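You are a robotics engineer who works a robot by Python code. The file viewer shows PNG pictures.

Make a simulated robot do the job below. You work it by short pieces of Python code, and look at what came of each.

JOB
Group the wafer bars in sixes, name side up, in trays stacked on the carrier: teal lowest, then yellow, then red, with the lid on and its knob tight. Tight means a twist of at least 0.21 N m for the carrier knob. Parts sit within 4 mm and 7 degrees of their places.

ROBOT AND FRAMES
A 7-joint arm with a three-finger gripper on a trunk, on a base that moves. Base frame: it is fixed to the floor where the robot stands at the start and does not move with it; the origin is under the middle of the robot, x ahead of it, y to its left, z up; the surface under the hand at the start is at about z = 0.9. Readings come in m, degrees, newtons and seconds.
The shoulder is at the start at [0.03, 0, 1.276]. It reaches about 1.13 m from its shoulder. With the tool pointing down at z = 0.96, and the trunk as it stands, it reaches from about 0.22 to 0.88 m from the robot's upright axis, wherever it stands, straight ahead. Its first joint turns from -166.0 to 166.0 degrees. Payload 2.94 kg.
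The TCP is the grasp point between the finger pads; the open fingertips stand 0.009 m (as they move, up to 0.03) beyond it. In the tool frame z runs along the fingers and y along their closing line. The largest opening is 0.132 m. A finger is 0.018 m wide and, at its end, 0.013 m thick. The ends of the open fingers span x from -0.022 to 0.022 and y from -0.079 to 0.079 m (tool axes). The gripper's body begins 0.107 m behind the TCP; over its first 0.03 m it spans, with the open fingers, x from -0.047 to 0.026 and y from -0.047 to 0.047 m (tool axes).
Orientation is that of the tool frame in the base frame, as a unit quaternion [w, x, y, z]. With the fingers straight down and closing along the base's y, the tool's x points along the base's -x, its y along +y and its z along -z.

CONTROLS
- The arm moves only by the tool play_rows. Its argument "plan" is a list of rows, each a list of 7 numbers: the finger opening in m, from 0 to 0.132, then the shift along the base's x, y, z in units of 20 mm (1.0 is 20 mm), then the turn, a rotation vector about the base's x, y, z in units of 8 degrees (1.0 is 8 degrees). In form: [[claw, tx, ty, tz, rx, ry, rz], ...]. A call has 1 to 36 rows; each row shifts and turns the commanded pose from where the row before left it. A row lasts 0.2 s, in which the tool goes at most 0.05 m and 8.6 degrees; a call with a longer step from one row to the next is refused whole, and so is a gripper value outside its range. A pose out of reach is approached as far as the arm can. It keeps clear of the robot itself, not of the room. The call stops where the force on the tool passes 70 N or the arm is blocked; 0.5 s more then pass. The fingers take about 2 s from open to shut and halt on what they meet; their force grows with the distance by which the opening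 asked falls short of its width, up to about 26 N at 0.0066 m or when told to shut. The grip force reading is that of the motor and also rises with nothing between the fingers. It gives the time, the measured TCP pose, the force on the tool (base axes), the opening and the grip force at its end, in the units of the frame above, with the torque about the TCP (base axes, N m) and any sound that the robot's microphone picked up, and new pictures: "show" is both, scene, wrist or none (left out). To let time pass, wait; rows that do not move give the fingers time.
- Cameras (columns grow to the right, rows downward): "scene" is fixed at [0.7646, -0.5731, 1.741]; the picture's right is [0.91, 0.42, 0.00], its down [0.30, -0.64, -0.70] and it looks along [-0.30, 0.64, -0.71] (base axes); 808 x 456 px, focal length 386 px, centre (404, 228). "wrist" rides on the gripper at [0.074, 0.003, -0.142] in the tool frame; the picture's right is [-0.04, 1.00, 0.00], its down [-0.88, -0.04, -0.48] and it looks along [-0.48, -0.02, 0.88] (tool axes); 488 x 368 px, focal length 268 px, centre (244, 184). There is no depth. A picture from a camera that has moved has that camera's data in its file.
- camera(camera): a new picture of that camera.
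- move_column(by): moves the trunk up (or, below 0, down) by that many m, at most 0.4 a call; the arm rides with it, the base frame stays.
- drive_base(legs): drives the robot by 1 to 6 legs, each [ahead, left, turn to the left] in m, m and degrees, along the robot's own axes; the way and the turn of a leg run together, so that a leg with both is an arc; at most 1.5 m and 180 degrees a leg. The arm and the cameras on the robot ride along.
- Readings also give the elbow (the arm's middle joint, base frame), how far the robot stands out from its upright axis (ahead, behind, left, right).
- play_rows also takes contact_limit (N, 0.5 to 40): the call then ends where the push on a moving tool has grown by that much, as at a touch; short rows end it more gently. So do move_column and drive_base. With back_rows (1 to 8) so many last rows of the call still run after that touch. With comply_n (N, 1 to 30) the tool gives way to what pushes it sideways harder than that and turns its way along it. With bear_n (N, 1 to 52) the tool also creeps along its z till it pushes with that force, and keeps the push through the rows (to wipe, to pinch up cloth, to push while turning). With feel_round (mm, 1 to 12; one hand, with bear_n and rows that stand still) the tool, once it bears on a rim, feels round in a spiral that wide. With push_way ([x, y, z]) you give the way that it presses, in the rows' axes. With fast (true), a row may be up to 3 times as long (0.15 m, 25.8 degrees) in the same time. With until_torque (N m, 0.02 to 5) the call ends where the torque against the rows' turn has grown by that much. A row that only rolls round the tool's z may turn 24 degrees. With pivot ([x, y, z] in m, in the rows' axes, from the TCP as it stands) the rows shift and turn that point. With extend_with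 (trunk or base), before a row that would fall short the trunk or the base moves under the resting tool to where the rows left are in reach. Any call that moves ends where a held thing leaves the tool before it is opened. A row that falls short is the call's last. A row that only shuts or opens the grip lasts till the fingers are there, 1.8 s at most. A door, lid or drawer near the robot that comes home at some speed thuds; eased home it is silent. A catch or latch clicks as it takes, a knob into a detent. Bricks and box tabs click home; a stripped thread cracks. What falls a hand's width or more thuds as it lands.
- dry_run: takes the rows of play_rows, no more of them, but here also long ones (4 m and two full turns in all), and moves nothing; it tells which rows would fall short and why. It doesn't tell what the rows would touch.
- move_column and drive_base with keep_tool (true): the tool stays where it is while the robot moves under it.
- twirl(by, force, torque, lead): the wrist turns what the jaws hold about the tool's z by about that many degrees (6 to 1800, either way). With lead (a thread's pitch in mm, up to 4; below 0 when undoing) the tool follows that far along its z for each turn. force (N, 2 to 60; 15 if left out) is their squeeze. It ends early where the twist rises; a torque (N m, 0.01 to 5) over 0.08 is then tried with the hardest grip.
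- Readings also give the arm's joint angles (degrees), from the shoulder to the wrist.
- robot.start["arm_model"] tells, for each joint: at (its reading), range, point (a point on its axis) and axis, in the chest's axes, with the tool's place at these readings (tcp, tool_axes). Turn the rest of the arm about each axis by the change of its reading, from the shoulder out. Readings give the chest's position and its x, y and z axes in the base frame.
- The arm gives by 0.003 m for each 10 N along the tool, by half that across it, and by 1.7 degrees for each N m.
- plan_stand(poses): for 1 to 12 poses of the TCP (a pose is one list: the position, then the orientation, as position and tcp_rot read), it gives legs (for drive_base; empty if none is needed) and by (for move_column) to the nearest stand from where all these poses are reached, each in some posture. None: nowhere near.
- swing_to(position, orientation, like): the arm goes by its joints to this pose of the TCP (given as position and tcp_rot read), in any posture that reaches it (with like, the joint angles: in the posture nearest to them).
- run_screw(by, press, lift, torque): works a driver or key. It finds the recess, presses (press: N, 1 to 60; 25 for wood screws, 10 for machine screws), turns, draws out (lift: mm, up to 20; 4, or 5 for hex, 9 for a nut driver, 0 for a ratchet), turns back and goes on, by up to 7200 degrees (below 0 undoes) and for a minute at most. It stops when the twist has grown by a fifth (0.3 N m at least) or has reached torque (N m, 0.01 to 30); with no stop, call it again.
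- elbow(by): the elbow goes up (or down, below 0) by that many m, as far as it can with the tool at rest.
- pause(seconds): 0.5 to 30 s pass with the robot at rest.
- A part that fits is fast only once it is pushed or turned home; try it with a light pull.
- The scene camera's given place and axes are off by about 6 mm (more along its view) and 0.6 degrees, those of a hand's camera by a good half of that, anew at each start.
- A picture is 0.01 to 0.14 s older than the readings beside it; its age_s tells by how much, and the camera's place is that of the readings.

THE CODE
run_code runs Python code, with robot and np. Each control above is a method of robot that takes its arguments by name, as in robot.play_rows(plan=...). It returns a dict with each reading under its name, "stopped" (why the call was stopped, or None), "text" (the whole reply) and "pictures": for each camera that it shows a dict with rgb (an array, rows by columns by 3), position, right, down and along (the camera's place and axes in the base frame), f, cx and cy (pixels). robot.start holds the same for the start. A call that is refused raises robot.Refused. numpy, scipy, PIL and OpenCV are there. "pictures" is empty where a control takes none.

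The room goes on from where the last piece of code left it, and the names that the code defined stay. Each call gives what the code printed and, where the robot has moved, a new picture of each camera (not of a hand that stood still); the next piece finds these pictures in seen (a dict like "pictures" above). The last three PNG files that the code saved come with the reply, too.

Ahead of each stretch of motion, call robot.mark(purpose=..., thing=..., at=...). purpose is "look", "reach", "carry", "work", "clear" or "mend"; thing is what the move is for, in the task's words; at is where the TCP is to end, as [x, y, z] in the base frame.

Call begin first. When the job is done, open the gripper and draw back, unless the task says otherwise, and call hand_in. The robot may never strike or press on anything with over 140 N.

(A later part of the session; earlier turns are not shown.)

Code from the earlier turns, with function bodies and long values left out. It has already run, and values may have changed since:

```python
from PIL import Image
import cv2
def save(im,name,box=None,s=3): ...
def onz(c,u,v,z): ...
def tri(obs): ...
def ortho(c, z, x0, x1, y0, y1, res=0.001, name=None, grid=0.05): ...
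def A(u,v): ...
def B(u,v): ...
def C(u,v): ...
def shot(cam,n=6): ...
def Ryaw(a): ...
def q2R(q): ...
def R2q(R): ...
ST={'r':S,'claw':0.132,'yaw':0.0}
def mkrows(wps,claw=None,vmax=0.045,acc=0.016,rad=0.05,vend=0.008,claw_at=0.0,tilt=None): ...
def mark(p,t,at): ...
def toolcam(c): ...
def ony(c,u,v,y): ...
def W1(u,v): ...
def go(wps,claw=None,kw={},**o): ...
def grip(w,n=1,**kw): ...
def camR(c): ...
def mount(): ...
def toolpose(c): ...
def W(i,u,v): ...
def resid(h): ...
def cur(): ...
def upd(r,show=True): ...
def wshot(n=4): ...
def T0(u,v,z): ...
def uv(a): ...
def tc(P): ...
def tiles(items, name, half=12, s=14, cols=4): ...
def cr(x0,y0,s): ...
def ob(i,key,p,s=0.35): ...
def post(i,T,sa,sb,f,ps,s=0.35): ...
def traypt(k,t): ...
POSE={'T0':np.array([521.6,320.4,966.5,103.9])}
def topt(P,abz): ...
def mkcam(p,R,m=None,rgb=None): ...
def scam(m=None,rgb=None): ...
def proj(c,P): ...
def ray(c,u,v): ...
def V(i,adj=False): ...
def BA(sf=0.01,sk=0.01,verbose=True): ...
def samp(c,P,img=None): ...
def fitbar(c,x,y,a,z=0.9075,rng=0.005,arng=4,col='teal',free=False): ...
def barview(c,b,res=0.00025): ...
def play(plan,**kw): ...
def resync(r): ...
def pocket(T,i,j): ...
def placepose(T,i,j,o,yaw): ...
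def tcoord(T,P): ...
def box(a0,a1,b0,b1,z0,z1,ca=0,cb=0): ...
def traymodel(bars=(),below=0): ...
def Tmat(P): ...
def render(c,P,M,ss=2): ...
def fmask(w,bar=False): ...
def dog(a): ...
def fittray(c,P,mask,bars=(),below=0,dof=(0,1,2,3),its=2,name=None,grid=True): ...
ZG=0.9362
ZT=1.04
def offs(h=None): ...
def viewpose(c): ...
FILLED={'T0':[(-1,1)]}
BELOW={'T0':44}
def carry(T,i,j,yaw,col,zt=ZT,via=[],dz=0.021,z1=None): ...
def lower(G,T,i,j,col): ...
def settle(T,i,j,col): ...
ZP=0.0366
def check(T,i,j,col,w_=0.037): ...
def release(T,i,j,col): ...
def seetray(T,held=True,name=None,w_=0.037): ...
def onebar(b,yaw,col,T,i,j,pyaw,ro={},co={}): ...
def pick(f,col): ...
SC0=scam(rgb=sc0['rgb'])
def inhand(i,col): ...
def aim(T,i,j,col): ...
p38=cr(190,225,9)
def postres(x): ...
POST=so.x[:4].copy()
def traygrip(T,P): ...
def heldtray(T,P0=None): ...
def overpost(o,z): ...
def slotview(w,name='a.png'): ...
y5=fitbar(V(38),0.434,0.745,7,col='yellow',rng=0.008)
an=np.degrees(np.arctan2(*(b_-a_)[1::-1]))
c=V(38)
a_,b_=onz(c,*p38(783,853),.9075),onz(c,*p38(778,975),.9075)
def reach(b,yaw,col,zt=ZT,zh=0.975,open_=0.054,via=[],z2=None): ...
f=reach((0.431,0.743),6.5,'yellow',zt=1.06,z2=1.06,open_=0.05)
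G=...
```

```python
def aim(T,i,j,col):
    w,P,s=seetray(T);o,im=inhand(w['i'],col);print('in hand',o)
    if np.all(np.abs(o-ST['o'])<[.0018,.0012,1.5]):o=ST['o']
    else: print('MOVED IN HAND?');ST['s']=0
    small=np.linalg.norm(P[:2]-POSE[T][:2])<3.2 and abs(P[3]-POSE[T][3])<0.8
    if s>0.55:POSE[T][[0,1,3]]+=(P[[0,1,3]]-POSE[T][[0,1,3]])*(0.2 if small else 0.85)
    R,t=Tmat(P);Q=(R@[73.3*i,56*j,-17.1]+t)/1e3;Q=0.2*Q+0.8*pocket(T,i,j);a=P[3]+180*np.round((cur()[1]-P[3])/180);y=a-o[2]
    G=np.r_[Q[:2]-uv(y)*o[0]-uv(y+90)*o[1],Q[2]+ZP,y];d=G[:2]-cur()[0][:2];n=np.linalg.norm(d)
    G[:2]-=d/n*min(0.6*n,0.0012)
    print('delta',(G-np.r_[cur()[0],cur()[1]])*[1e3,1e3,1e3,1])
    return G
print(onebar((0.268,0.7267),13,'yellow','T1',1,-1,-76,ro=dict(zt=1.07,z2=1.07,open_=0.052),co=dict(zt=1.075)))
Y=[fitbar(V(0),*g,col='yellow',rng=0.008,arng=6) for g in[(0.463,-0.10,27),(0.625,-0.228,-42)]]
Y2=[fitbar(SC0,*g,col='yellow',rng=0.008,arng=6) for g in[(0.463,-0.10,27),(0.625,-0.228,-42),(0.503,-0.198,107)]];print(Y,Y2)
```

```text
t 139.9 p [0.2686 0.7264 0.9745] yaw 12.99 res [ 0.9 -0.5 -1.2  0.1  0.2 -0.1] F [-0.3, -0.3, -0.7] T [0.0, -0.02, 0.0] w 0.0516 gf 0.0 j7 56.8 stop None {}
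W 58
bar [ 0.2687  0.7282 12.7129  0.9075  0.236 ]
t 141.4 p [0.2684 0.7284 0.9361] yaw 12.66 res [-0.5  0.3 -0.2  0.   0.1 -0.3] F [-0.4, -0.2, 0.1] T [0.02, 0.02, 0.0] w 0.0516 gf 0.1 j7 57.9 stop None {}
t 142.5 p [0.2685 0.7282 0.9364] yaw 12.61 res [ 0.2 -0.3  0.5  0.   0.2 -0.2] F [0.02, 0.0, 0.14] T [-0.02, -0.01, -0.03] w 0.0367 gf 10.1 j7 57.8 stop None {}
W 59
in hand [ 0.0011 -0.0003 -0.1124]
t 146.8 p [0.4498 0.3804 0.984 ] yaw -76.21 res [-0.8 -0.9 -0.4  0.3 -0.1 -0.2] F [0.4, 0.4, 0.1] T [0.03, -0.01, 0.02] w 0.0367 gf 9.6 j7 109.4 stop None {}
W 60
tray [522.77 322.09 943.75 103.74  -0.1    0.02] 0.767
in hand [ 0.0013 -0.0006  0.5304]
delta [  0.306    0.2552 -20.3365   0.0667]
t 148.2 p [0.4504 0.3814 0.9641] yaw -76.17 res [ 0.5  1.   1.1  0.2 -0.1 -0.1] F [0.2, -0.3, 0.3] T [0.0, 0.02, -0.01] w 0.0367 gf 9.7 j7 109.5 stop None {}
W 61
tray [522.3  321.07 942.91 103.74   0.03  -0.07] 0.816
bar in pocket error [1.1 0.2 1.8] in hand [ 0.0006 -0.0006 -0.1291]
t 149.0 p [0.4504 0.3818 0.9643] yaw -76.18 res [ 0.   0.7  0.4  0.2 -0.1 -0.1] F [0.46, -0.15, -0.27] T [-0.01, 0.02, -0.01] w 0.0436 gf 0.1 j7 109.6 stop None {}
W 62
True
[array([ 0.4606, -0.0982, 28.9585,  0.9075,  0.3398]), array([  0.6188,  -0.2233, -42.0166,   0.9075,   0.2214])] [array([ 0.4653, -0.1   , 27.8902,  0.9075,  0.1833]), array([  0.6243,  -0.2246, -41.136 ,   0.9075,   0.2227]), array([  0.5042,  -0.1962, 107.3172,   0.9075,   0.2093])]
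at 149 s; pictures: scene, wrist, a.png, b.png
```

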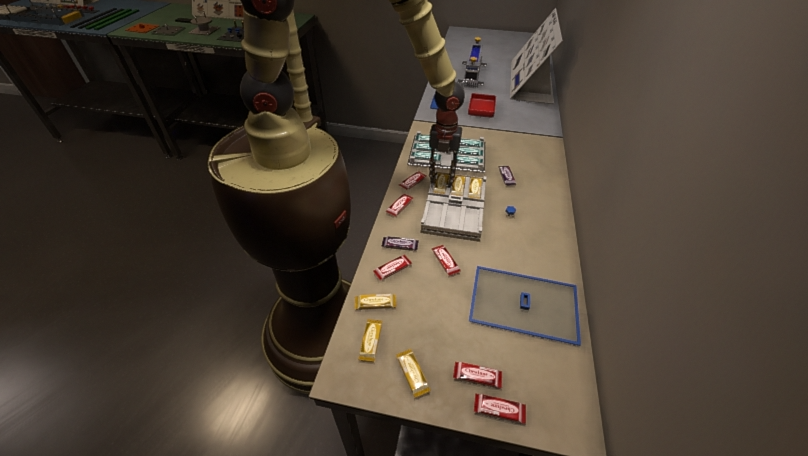

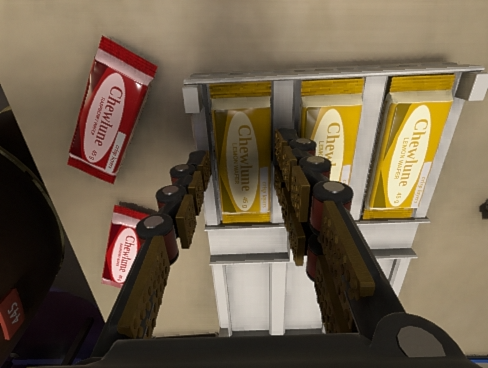

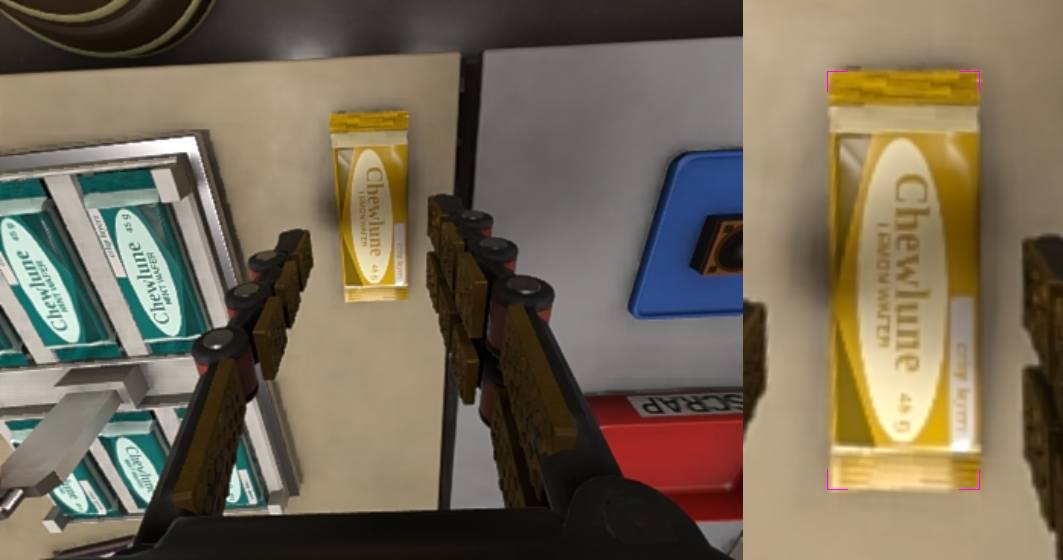

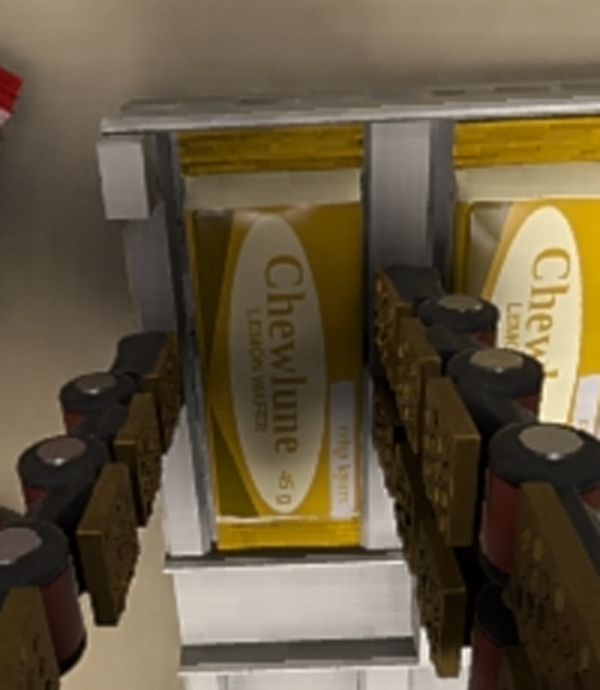

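```python
print(onebar((0.503,-0.196),-72.7,'yellow','T1',-1,-1,-76,ro=dict(zt=1.02),co=dict(zt=1.018)))
```

```text
t 153.5 p [ 0.5035 -0.1957  0.9742] yaw -72.72 res [ 0.8  0.5 -1.9  0.  -0.2 -0.1] F [-0.2, 0.5, 0.8] T [-0.01, 0.0, -0.01] w 0.0536 gf 0.0 j7 37.3 stop None {}
W 63
bar [  0.5026  -0.1954 -72.3466   0.9075   0.2776]
t 154.8 p [ 0.5032 -0.1957  0.9362] yaw -72.34 res [ 0.9 -0.4  0.   0.1 -0.2  0.1] F [0.5, 0.0, -1.0] T [0.01, 0.01, 0.0] w 0.0536 gf 0.0 j7 36.6 stop None {}
t 156.0 p [ 0.5034 -0.1961  0.9362] yaw -72.34 res [ 0.3 -0.6 -0.1  0.1 -0.1 -0. ] F [0.09, -0.09, 0.16] T [-0.05, -0.03, 0.0] w 0.0368 gf 9.5 j7 36.5 stop None {}
W 64
in hand [ 0.0011 -0.0002 -0.1018]
t 160.2 p [0.4857 0.238  0.9839] yaw -76.12 res [ 0.8 -0.3 -0.7  0.2 -0.   0.3] F [0.1, 0.4, 0.0] T [0.03, -0.02, -0.02] w 0.0368 gf 10.3 j7 90.4 stop None {}
W 65
tray [521.68 319.95 946.86 103.44   0.1    0.51] 0.83
in hand [ 0.0016 -0.0004  0.1325]
delta [ -0.3646  -0.1273 -19.5372  -0.3297]
t 162.4 p [0.4849 0.2382 0.9647] yaw -76.43 res [-0.7  0.4  0.8  0.1  0.   0.1] F [0.1, -0.2, -0.2] T [0.0, 0.01, 0.03] w 0.0368 gf 9.6 j7 91.0 stop None {}
W 66
tray [522.7  321.33 945.56 103.62   0.16   0.33] 0.827
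bar in pocket error [ 0.3 -0.4 -0.3] in hand [-0.0001 -0.0001  0.5834]
t 163.5 p [0.4846 0.2384 0.9649] yaw -76.40 res [-0.5  0.4  0.5  0.   0.   0.1] F [0.02, 0.04, -0.49] T [-0.04, 0.03, -0.01] w 0.0435 gf 0.2 j7 91.2 stop None {}
W 67
True
at 163 s; pictures: scene, wrist, a.png, b.png
```

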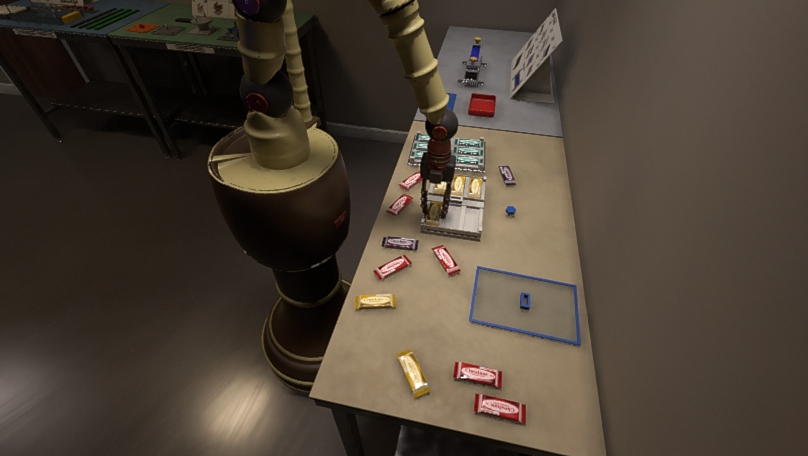

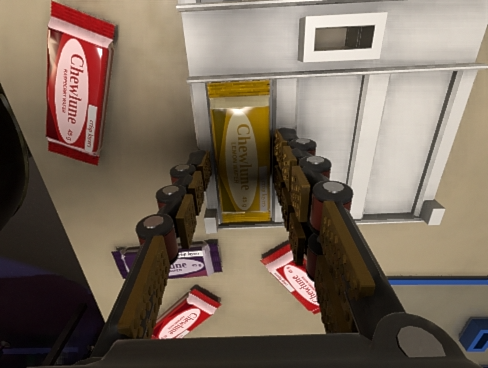

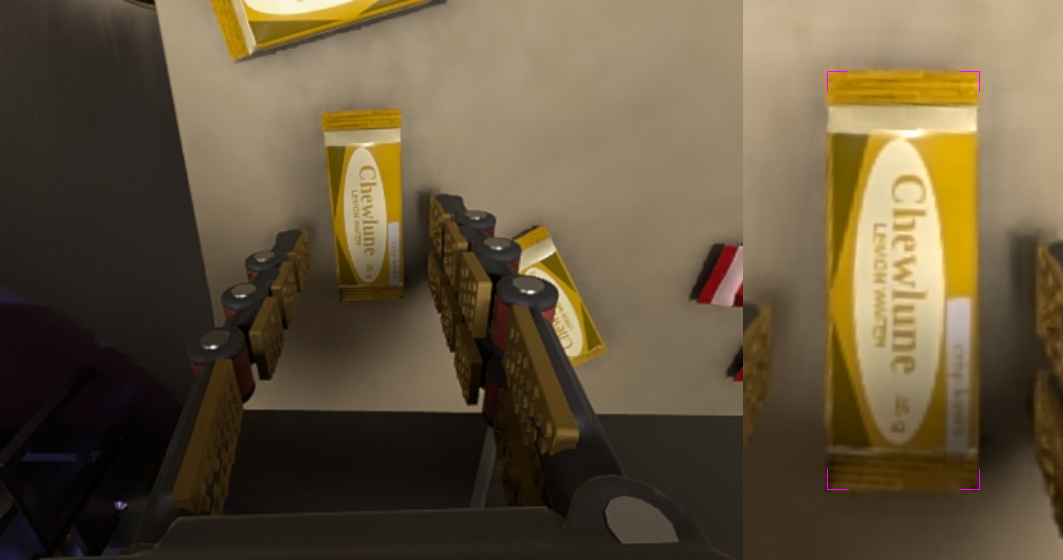

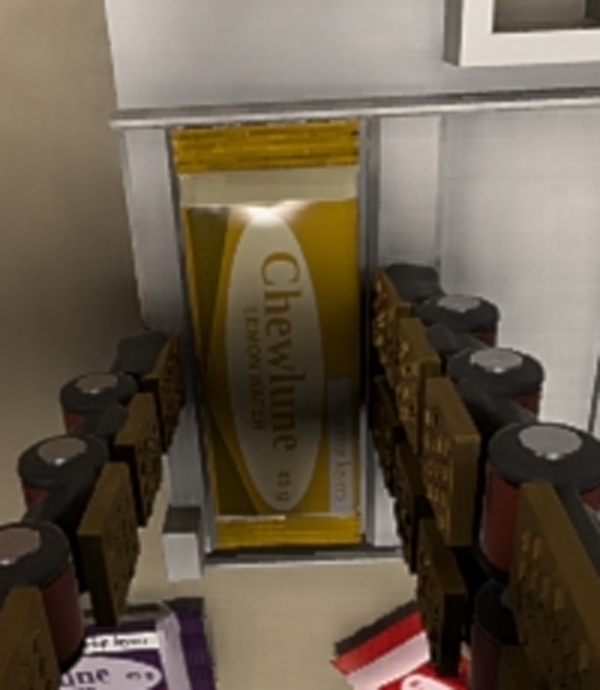

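```python
print(onebar((0.623,-0.2245),-41.3,'yellow','T1',-1,1,-76,ro=dict(zt=1.02),co=dict(zt=1.018)))
```

```text
t 167.5 p [ 0.6233 -0.2246  0.975 ] yaw -41.31 res [ 0.5 -0.1  0.   0.1  0.  -0. ] F [-0.6, 0.4, 0.7] T [-0.01, 0.01, -0.01] w 0.0538 gf 0.0 j7 9.8 stop None {}
W 68
bar [  0.6245  -0.2244 -40.3438   0.9075   0.3027]
t 168.8 p [ 0.6238 -0.2244  0.9361] yaw -40.32 res [-1.1 -0.1 -0.1 -0.1  0.1  0.1] F [-0.9, -0.2, 0.4] T [0.04, 0.01, 0.01] w 0.0538 gf 0.1 j7 9.1 stop None {}
t 170.0 p [ 0.6236 -0.2248  0.9361] yaw -40.30 res [-0.3 -0.6 -0.1  0.1  0.1  0.1] F [0.0, 0.25, 0.08] T [-0.02, -0.01, -0.02] w 0.0366 gf 9.6 j7 9.0 stop None {}
W 69
in hand [0.0019 0.0003 0.4481]
t 174.3 p [0.5935 0.2656 0.9839] yaw -76.80 res [ 0.2  0.8 -0.7  0.  -0.  -0. ] F [0.9, -0.2, -0.8] T [0.0, 0.01, -0.01] w 0.0366 gf 9.5 j7 91.8 stop None {}
W 70
tray [522.45 320.11 946.25 103.72   0.48  -0.39] 0.784
in hand [ 0.0004 -0.0004 -0.2032]
delta [ -0.0197  -0.357  -19.7239   0.0728]
t 175.9 p [0.5932 0.2648 0.9641] yaw -76.75 res [-0.4 -0.7 -0.3  0.  -0.1 -0.1] F [-0.2, -0.6, -0.7] T [0.04, -0.01, -0.03] w 0.0366 gf 9.7 j7 91.6 stop None {}
W 71
tray [522.19 322.46 945.74 103.81   0.36  -0.47] 0.786
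bar in pocket error [-1.5 -0.7 -1.4] in hand [0.0021 0.0002 0.5863]
t 176.9 p [0.5935 0.2641 0.9637] yaw -76.76 res [ 0.5 -1.1 -0.8 -0.  -0.  -0.1] F [0.13, -0.21, -0.23] T [0.01, -0.04, -0.01] w 0.0436 gf 0.1 j7 91.6 stop None {}
W 72
True
at 177 s; pictures: scene, wrist, a.png, b.png
```

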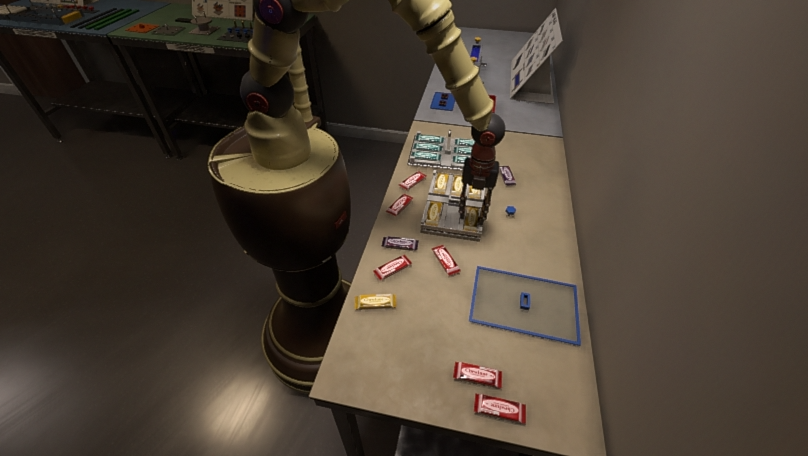

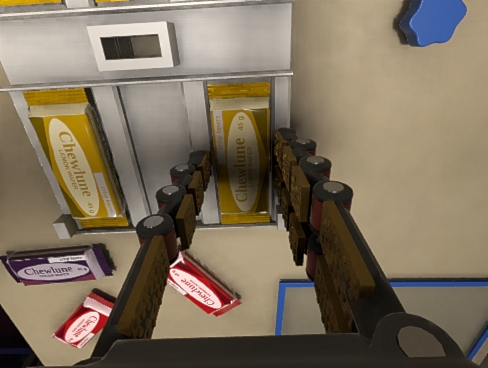

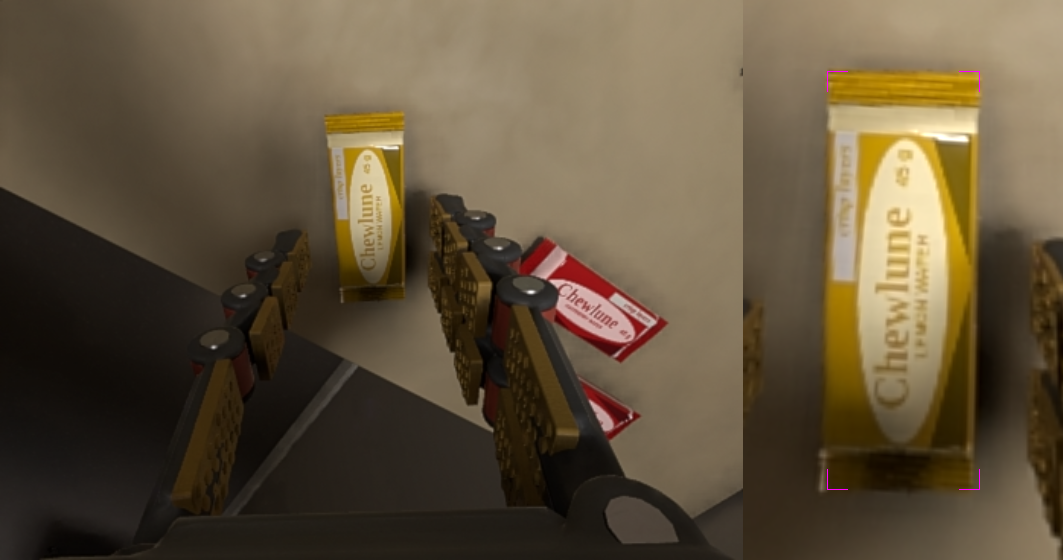

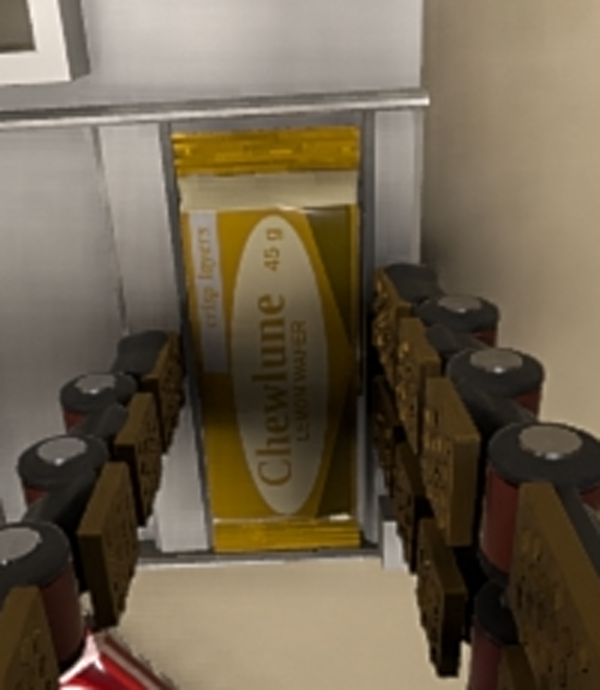

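```python
print(onebar((0.463,-0.099),28.5,'yellow','T1',-1,0,104,ro=dict(zt=1.02),co=dict(zt=1.018)))
```

```text
t 181.7 p [ 0.4633 -0.0993  0.9752] yaw 28.50 res [ 0.5 -0.4  0.5 -0.3  0.3  0. ] F [-0.3, -1.1, -0.3] T [0.02, -0.01, -0.01] w 0.0537 gf 0.1 j7 -56.9 stop None {}
W 73
bar [ 0.4646 -0.0981 28.8023  0.9075  0.2715]
t 183.2 p [ 0.4647 -0.0985  0.9364] yaw 28.76 res [ 0.1 -0.5  0.4  0.   0.1 -0.2] F [0.5, 0.3, 0.3] T [0.04, 0.03, -0.03] w 0.0537 gf 0.1 j7 -56.7 stop None {}
t 184.3 p [ 0.4648 -0.0988  0.9365] yaw 28.72 res [ 0.3 -0.6  0.4  0.1  0.2 -0.2] F [-0.26, 0.06, 0.16] T [-0.03, -0.03, -0.02] w 0.0368 gf 10.0 j7 -56.7 stop None {}
W 74
in hand [-0.0001 -0.0004  0.1704]
t 188.4 p [0.5392 0.2508 0.9844] yaw 103.54 res [-0.1  0.6  0.4 -0.5 -0.1 -0. ] F [0.4, 0.1, -0.5] T [-0.02, 0.01, 0.0] w 0.0368 gf 9.5 j7 -87.8 stop None {}
W 75
tray [522.5  320.59 944.36 103.62   0.43   0.29] 0.834
in hand [ 0.0002 -0.0001  0.1381]
delta [  0.0344  -0.3021 -20.6716  -0.0917]
t 190.1 p [0.5395 0.2509 0.9637] yaw 103.46 res [ 0.3  0.7  0.1 -0.5 -0.1  0. ] F [-0.9, 0.3, -0.6] T [0.0, 0.01, 0.01] w 0.0368 gf 9.7 j7 -87.8 stop None {}
W 76
tray [522.39 321.34 944.62 103.53   0.46   0.34] 0.835
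bar in pocket error [0.7 0.6 0.3] in hand [0.     0.0001 0.6851]
t 191.1 p [0.5396 0.2512 0.9637] yaw 103.47 res [ 0.2  0.5 -0.1 -0.5 -0.1  0.1] F [0.1, -0.09, -0.04] T [0.01, -0.02, 0.01] w 0.0435 gf 0.0 j7 -87.6 stop None {}
W 77
True
at 191 s; pictures: scene, wrist, a.png, b.png
```

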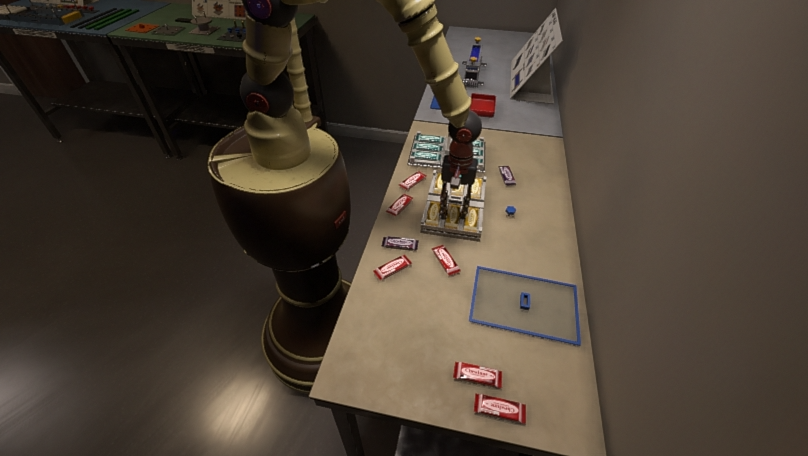

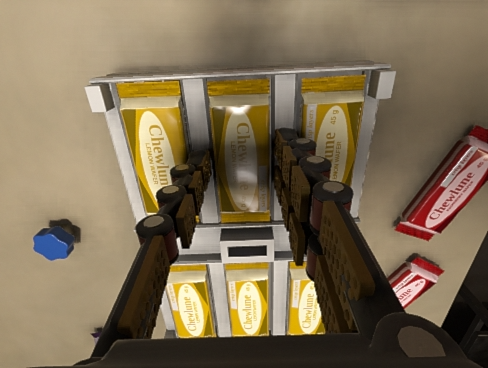

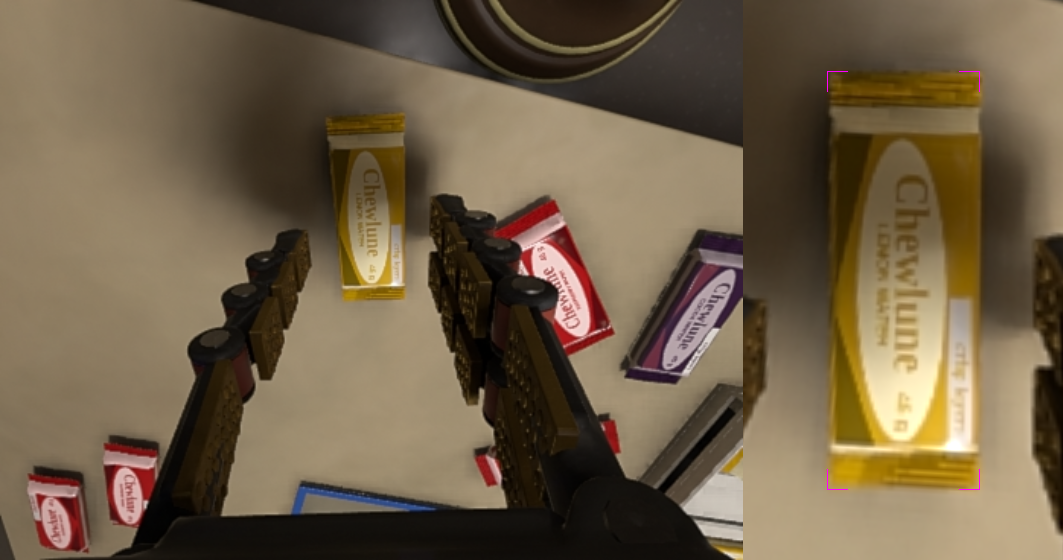

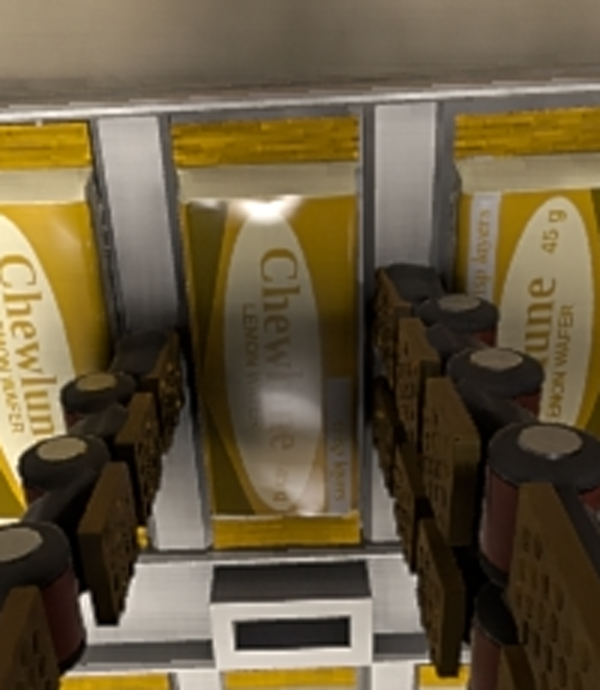

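```python
def tohub(T):
    Q=POSE[T];z=Q[2]/1e3;p,y,_=cur();mark('reach','tray',[Q[0]/1e3,Q[1]/1e3,z+0.0225])
    go([np.r_[p[:2],z+0.066,y],np.r_[Q[:2]/1e3,z+0.066,Q[3]-90],np.r_[Q[:2]/1e3,z+0.045,Q[3]-90]],claw=0.033,claw_at=0.25,rad=[0.03,0.03],vend=0.003)
    return seetray(T,held=False,w_=0.033)
def trayortho(w,P,name,z=-3):
    R,t=Tmat(P);res=0.2;A_,B_=np.meshgrid(np.arange(-140,140,res),np.arange(-95,95,res));X=np.stack([A_,B_,np.full_like(A_,z)],-1)
    o=samp(V(w['i']),(X@R.T+t)/1e3).astype(np.uint8).copy()
    for i in(-1,1):
        for j in(-1,0,1):cv2.ellipse(o,(int((140+73.4*i)/res),int((95+56*j)/res)),(int(37/res),int(10.3/res)),0,0,360,(255,0,255),1)
    Image.fromarray(o).save(name)
w,P,s=tohub('T1');save(w,'a.png');trayortho(w,P,'b.png')
```

```text
t 194.9 p [0.5222 0.3206 0.9894] yaw 13.65 res [-0.3 -1.1  0.3  0.2  0.3  0.1] F [-0.1, -0.8, -0.3] T [-0.02, 0.0, 0.03] w 0.0326 gf 0.0 j7 8.9 stop None {}
W 78
tray [522.72 322.79 944.82 103.59  -0.02  -0.08] 0.814
at 195 s; pictures: scene, wrist, a.png, b.png
```

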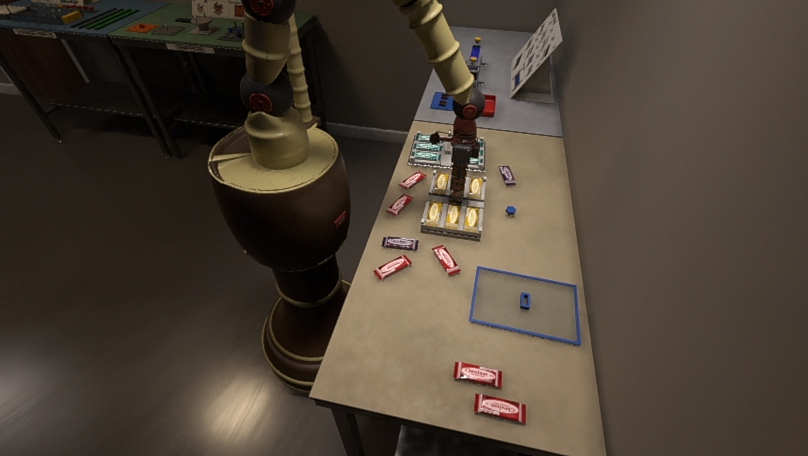

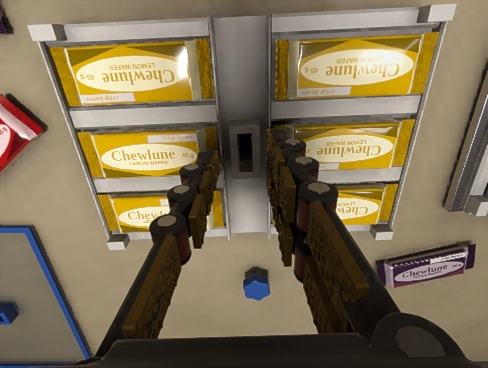

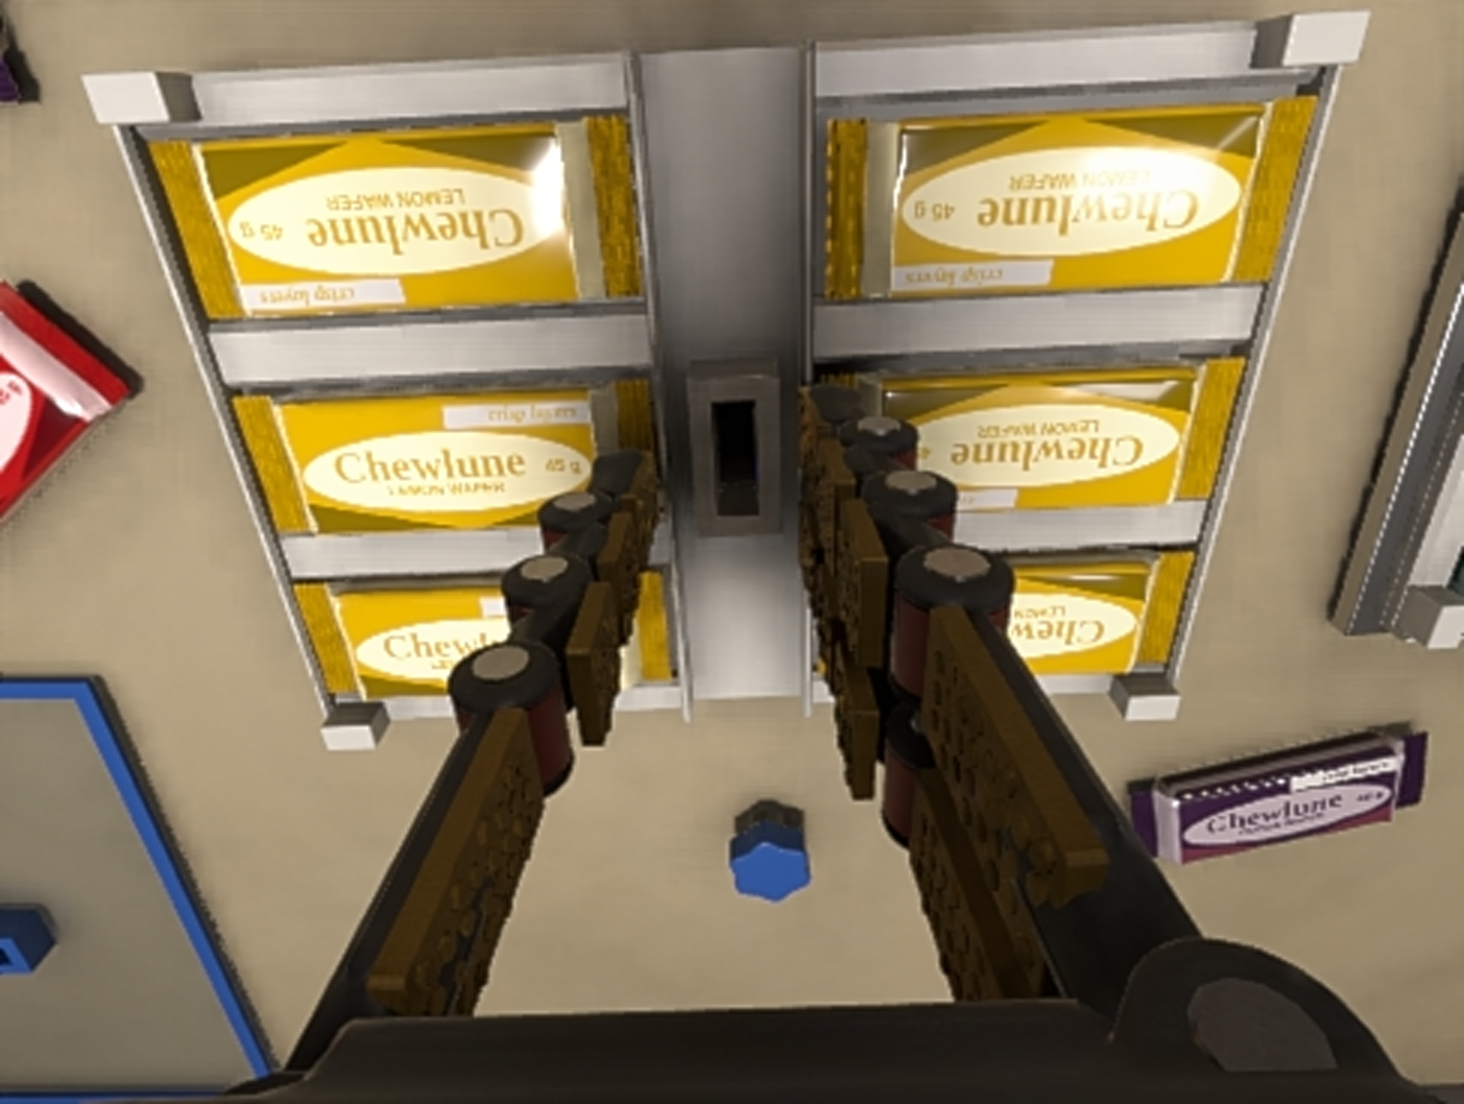

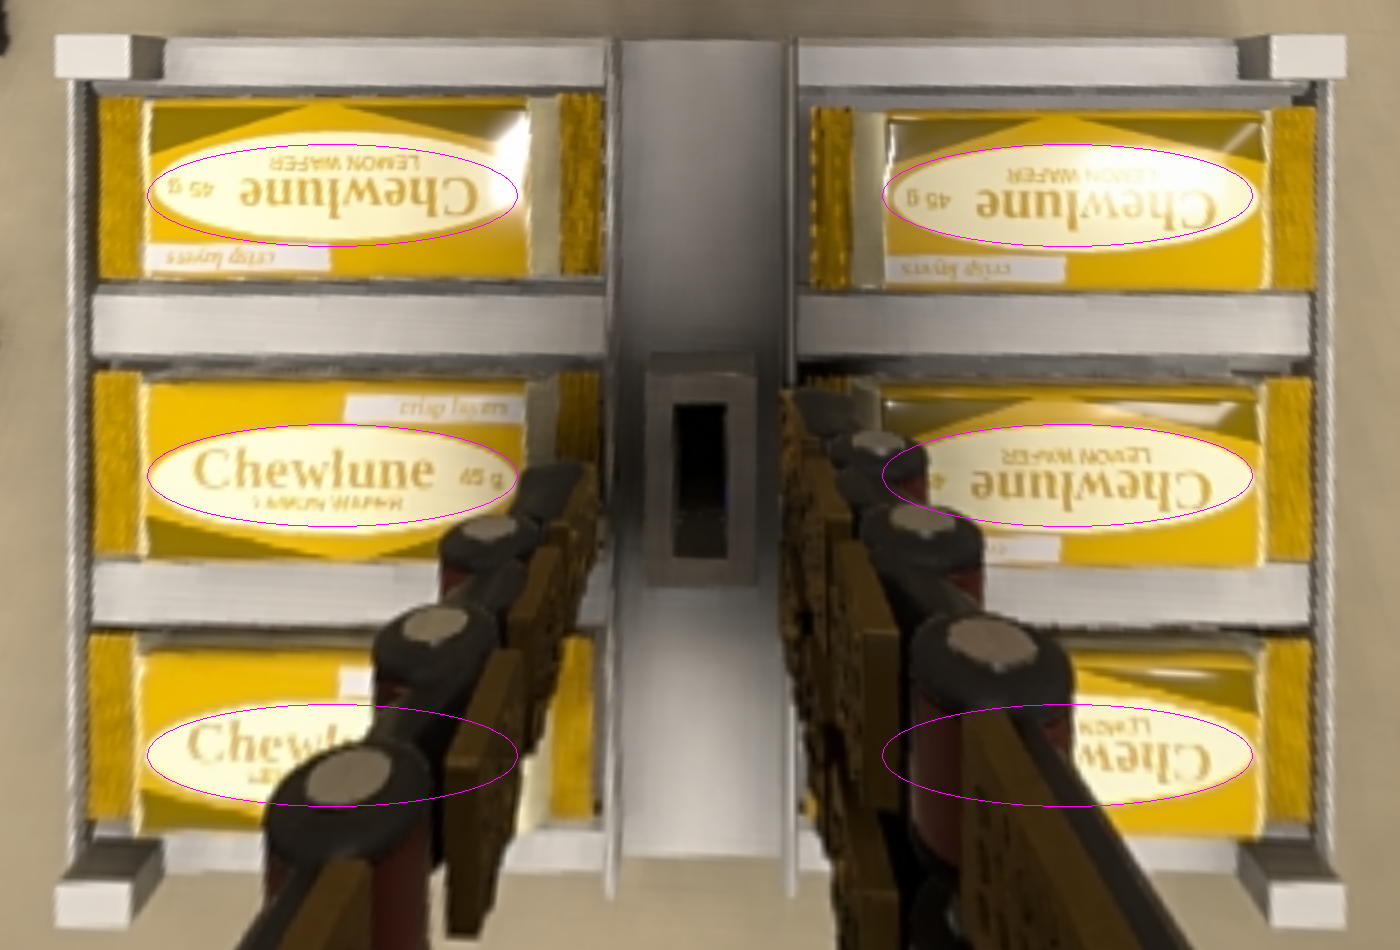

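```python
def carrytray(T,P,zend):
    traygrip(T,P);w,P,o=heldtray(T)
    if not(0.021<ST['r']['grip_width']<0.0235 and ST['r']['grip_force']>20 and -24.5<o[2]<-20):print('check grip');return w,P,o
    p,y,_=cur();mark('carry','tray',[POST[0]/1e3,POST[1]/1e3,zend])
    go([np.r_[p[:2],1.078,y],overpost(o,1.078),overpost(o,1.056)],vmax=0.035,acc=0.006,vend=0.002,rad=[0.05,0.015])
    w,P,o=heldtray(T);slotview(w);return w,P,o
w,P,o=carrytray('T1',P,0.979)
```

```text
t 196.8 p [0.5226 0.322  0.9663] yaw 13.64 res [ 0.1 -0.1  1.1  0.2  0.2  0.1] F [0.3, 0.2, -0.8] T [-0.01, 0.02, 0.02] w 0.0326 gf 0.0 j7 9.0 stop None {}
t 198.2 p [0.5227 0.322  0.9673] yaw 13.66 res [ 0.1  0.1  0.9 -0.   0.3  0.1] F [0.0, -1.5, 0.1] T [0.02, -0.05, 0.03] w 0.022 gf 25.8 j7 9.2 stop None {}
W 79
tray in hand [  0.13  -0.14 -23.53  -0.12   0.1   -0.15] 0.813
t 202.9 p [0.3986 0.5852 1.0559] yaw 106.23 res [-0.7  0.3 -0.1 -0.3 -0.   0. ] F [0.3, -0.1, -5.5] T [0.03, 0.01, 0.04] w 0.022 gf 26.0 j7 -53.1 stop None {}
W 80
tray in hand [  0.33  -0.16 -23.48  -0.18   0.45  -0.6 ] 0.683
at 203 s; pictures: scene, wrist, a.png
```

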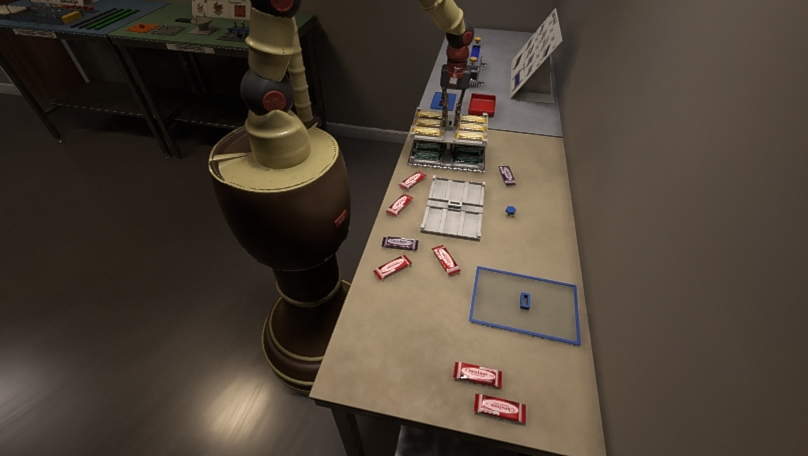

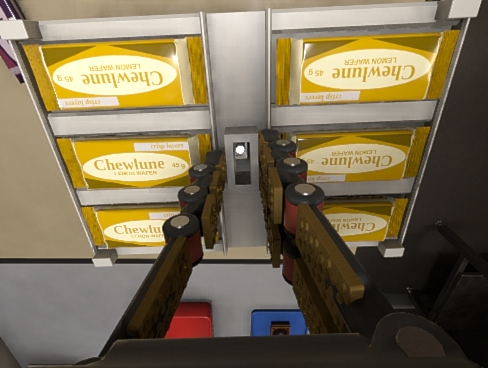

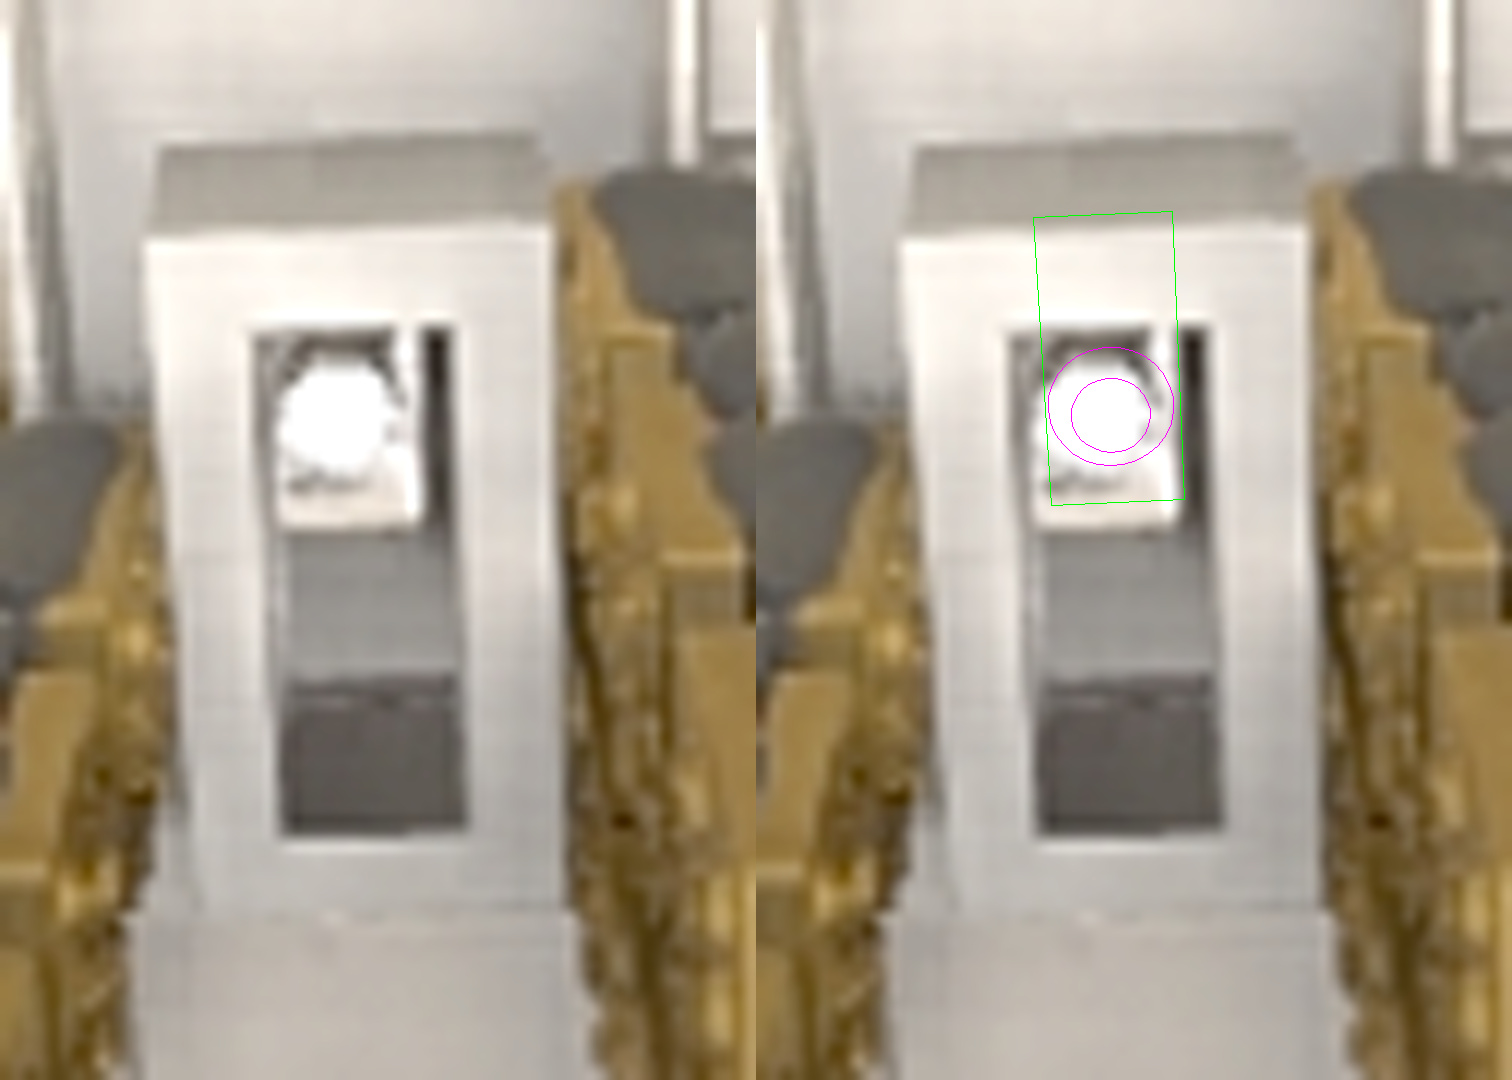

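```python
def thread(da,db,zend,lim=7):
    p,y,_=cur();d=(da*uv(16)+db*uv(106))/1e3;c=ST['claw'];rows=[[c,d[0]/.02,d[1]/.02,-0.1,0,0,0]]+[[c,0,0,-0.15,0,0,0]]*7
    rest=p[2]-0.023-zend-0.006;n=int(np.ceil(rest/0.005));rows+=[[c,0,0,-rest/n/.02,0,0,0]]*n+[[c,0,0,-x,0,0,0] for x in(.15,.1,.05)]
    return upd(play([[float(x) for x in r] for r in rows],contact_limit=lim))
thread(0.3,0.1,0.9785)
w,P,o=heldtray('T1');print(P)
```

```text
t 207.3 p [0.3988 0.5856 0.9789] yaw 106.24 res [-0.1  0.4  0.8 -0.4 -0.1  0.1] F [-0.2, 1.7, -2.6] T [-0.16, -0.08, -0.05] w 0.022 gf 25.5 j7 -52.9 stop None {}
W 81
tray in hand [  0.23  -0.05 -23.38  -0.1    0.26  -0.49] 0.688
[398.763  585.8768 955.4776 196.1474   0.3941   0.3892]
at 207 s; pictures: scene, wrist
```

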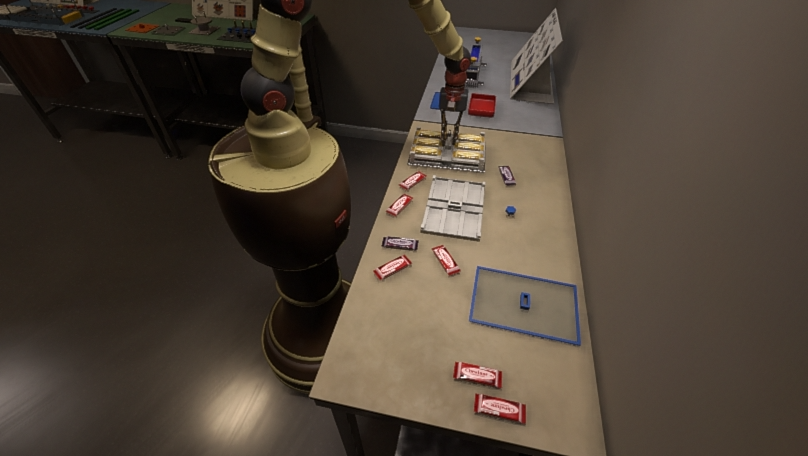

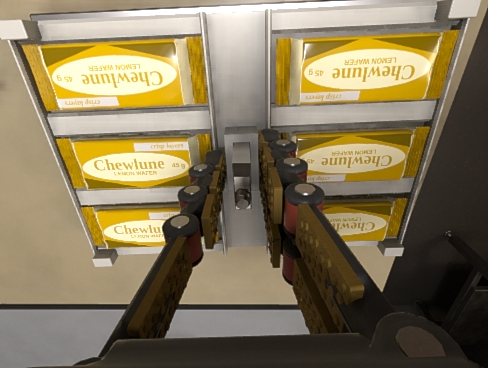

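```python
p,y,_=cur();mark('clear','tray',[p[0],p[1],1.07]);grip(0.034)
POSE['C1']=np.array([399.,585.4,956.3,196.]);FILLED['C1']=list(FILLED['T0']);BELOW['C1']=22
w,P,s=seetray('C1',held=False,w_=0.034);trayortho(w,P,'b.png')
POSE['T2']=np.array([522.4,321.6,922.5,103.7]);FILLED['T2']=[];BELOW['T2']=0
RED={}
for n,g,vs in[('r2',(0.347,0.386,72),(62,57,38)),('r1',(0.36,0.255,81),(67,11,65)),('r3',(0.576,0.108,-46),(0,9,72)),('r4',(0.453,0.02,60),(0,73,72)),('r5',(0.755,-0.172,14),(24,68,25)),('r6',(0.82,-0.219,13),(24,30,25))]:
    F=[fitbar(V(i),*g,col='red',rng=0.008,arng=6) for i in vs]+[fitbar(SC0,*g,col='red',rng=0.008,arng=6)];RED[n]=np.median(F,0);print(n,RED[n],np.std(F,0))
for n in('r2','r1','r6'):
    b=RED[n];rows,_=mkrows([np.r_[p[:2],1.07,y],np.r_[b[:2],1.02,b[2]],np.r_[b[:2],ZG,b[2]]]);print(n,robot.dry_run(plan=rows)['text'])
```

```text
t 208.1 p [0.3988 0.5854 0.9789] yaw 106.25 res [ 0.1 -0.3 -0.  -0.4 -0.   0. ] F [0.13, 0.96, -0.22] T [0.02, 0.0, 0.0] w 0.0337 gf 0.1 j7 -52.9 stop None {}
W 82
tray [399.06 586.98 956.43 196.12   0.34   0.23] 0.668
r2 [ 0.3488  0.385  72.1136  0.9075  0.2827] [0.0012 0.0008 1.6745 0.     0.1125]
r1 [ 0.3608  0.2543 80.835   0.9075  0.4134] [0.0013 0.0008 0.5759 0.     0.1248]
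r3 [  0.5742   0.1062 -41.3444   0.9075   0.1946] [0.004  0.0011 0.5583 0.     0.0509]
r4 [ 0.4532  0.0199 59.1868  0.9075  0.2248] [0.0017 0.0012 1.9367 0.     0.0759]
r5 [ 0.7547 -0.1696 13.1542  0.9075  0.2631] [0.0006 0.0002 0.2845 0.     0.0328]
r6 [ 0.8169 -0.2175 12.3097  0.9075  0.3013] [0.0006 0.0012 0.3462 0.     0.038 ]
r2 every row is in reach
r1 every row is in reach
r6 every row is in reach
at 208 s; pictures: scene, wrist, b.png
```

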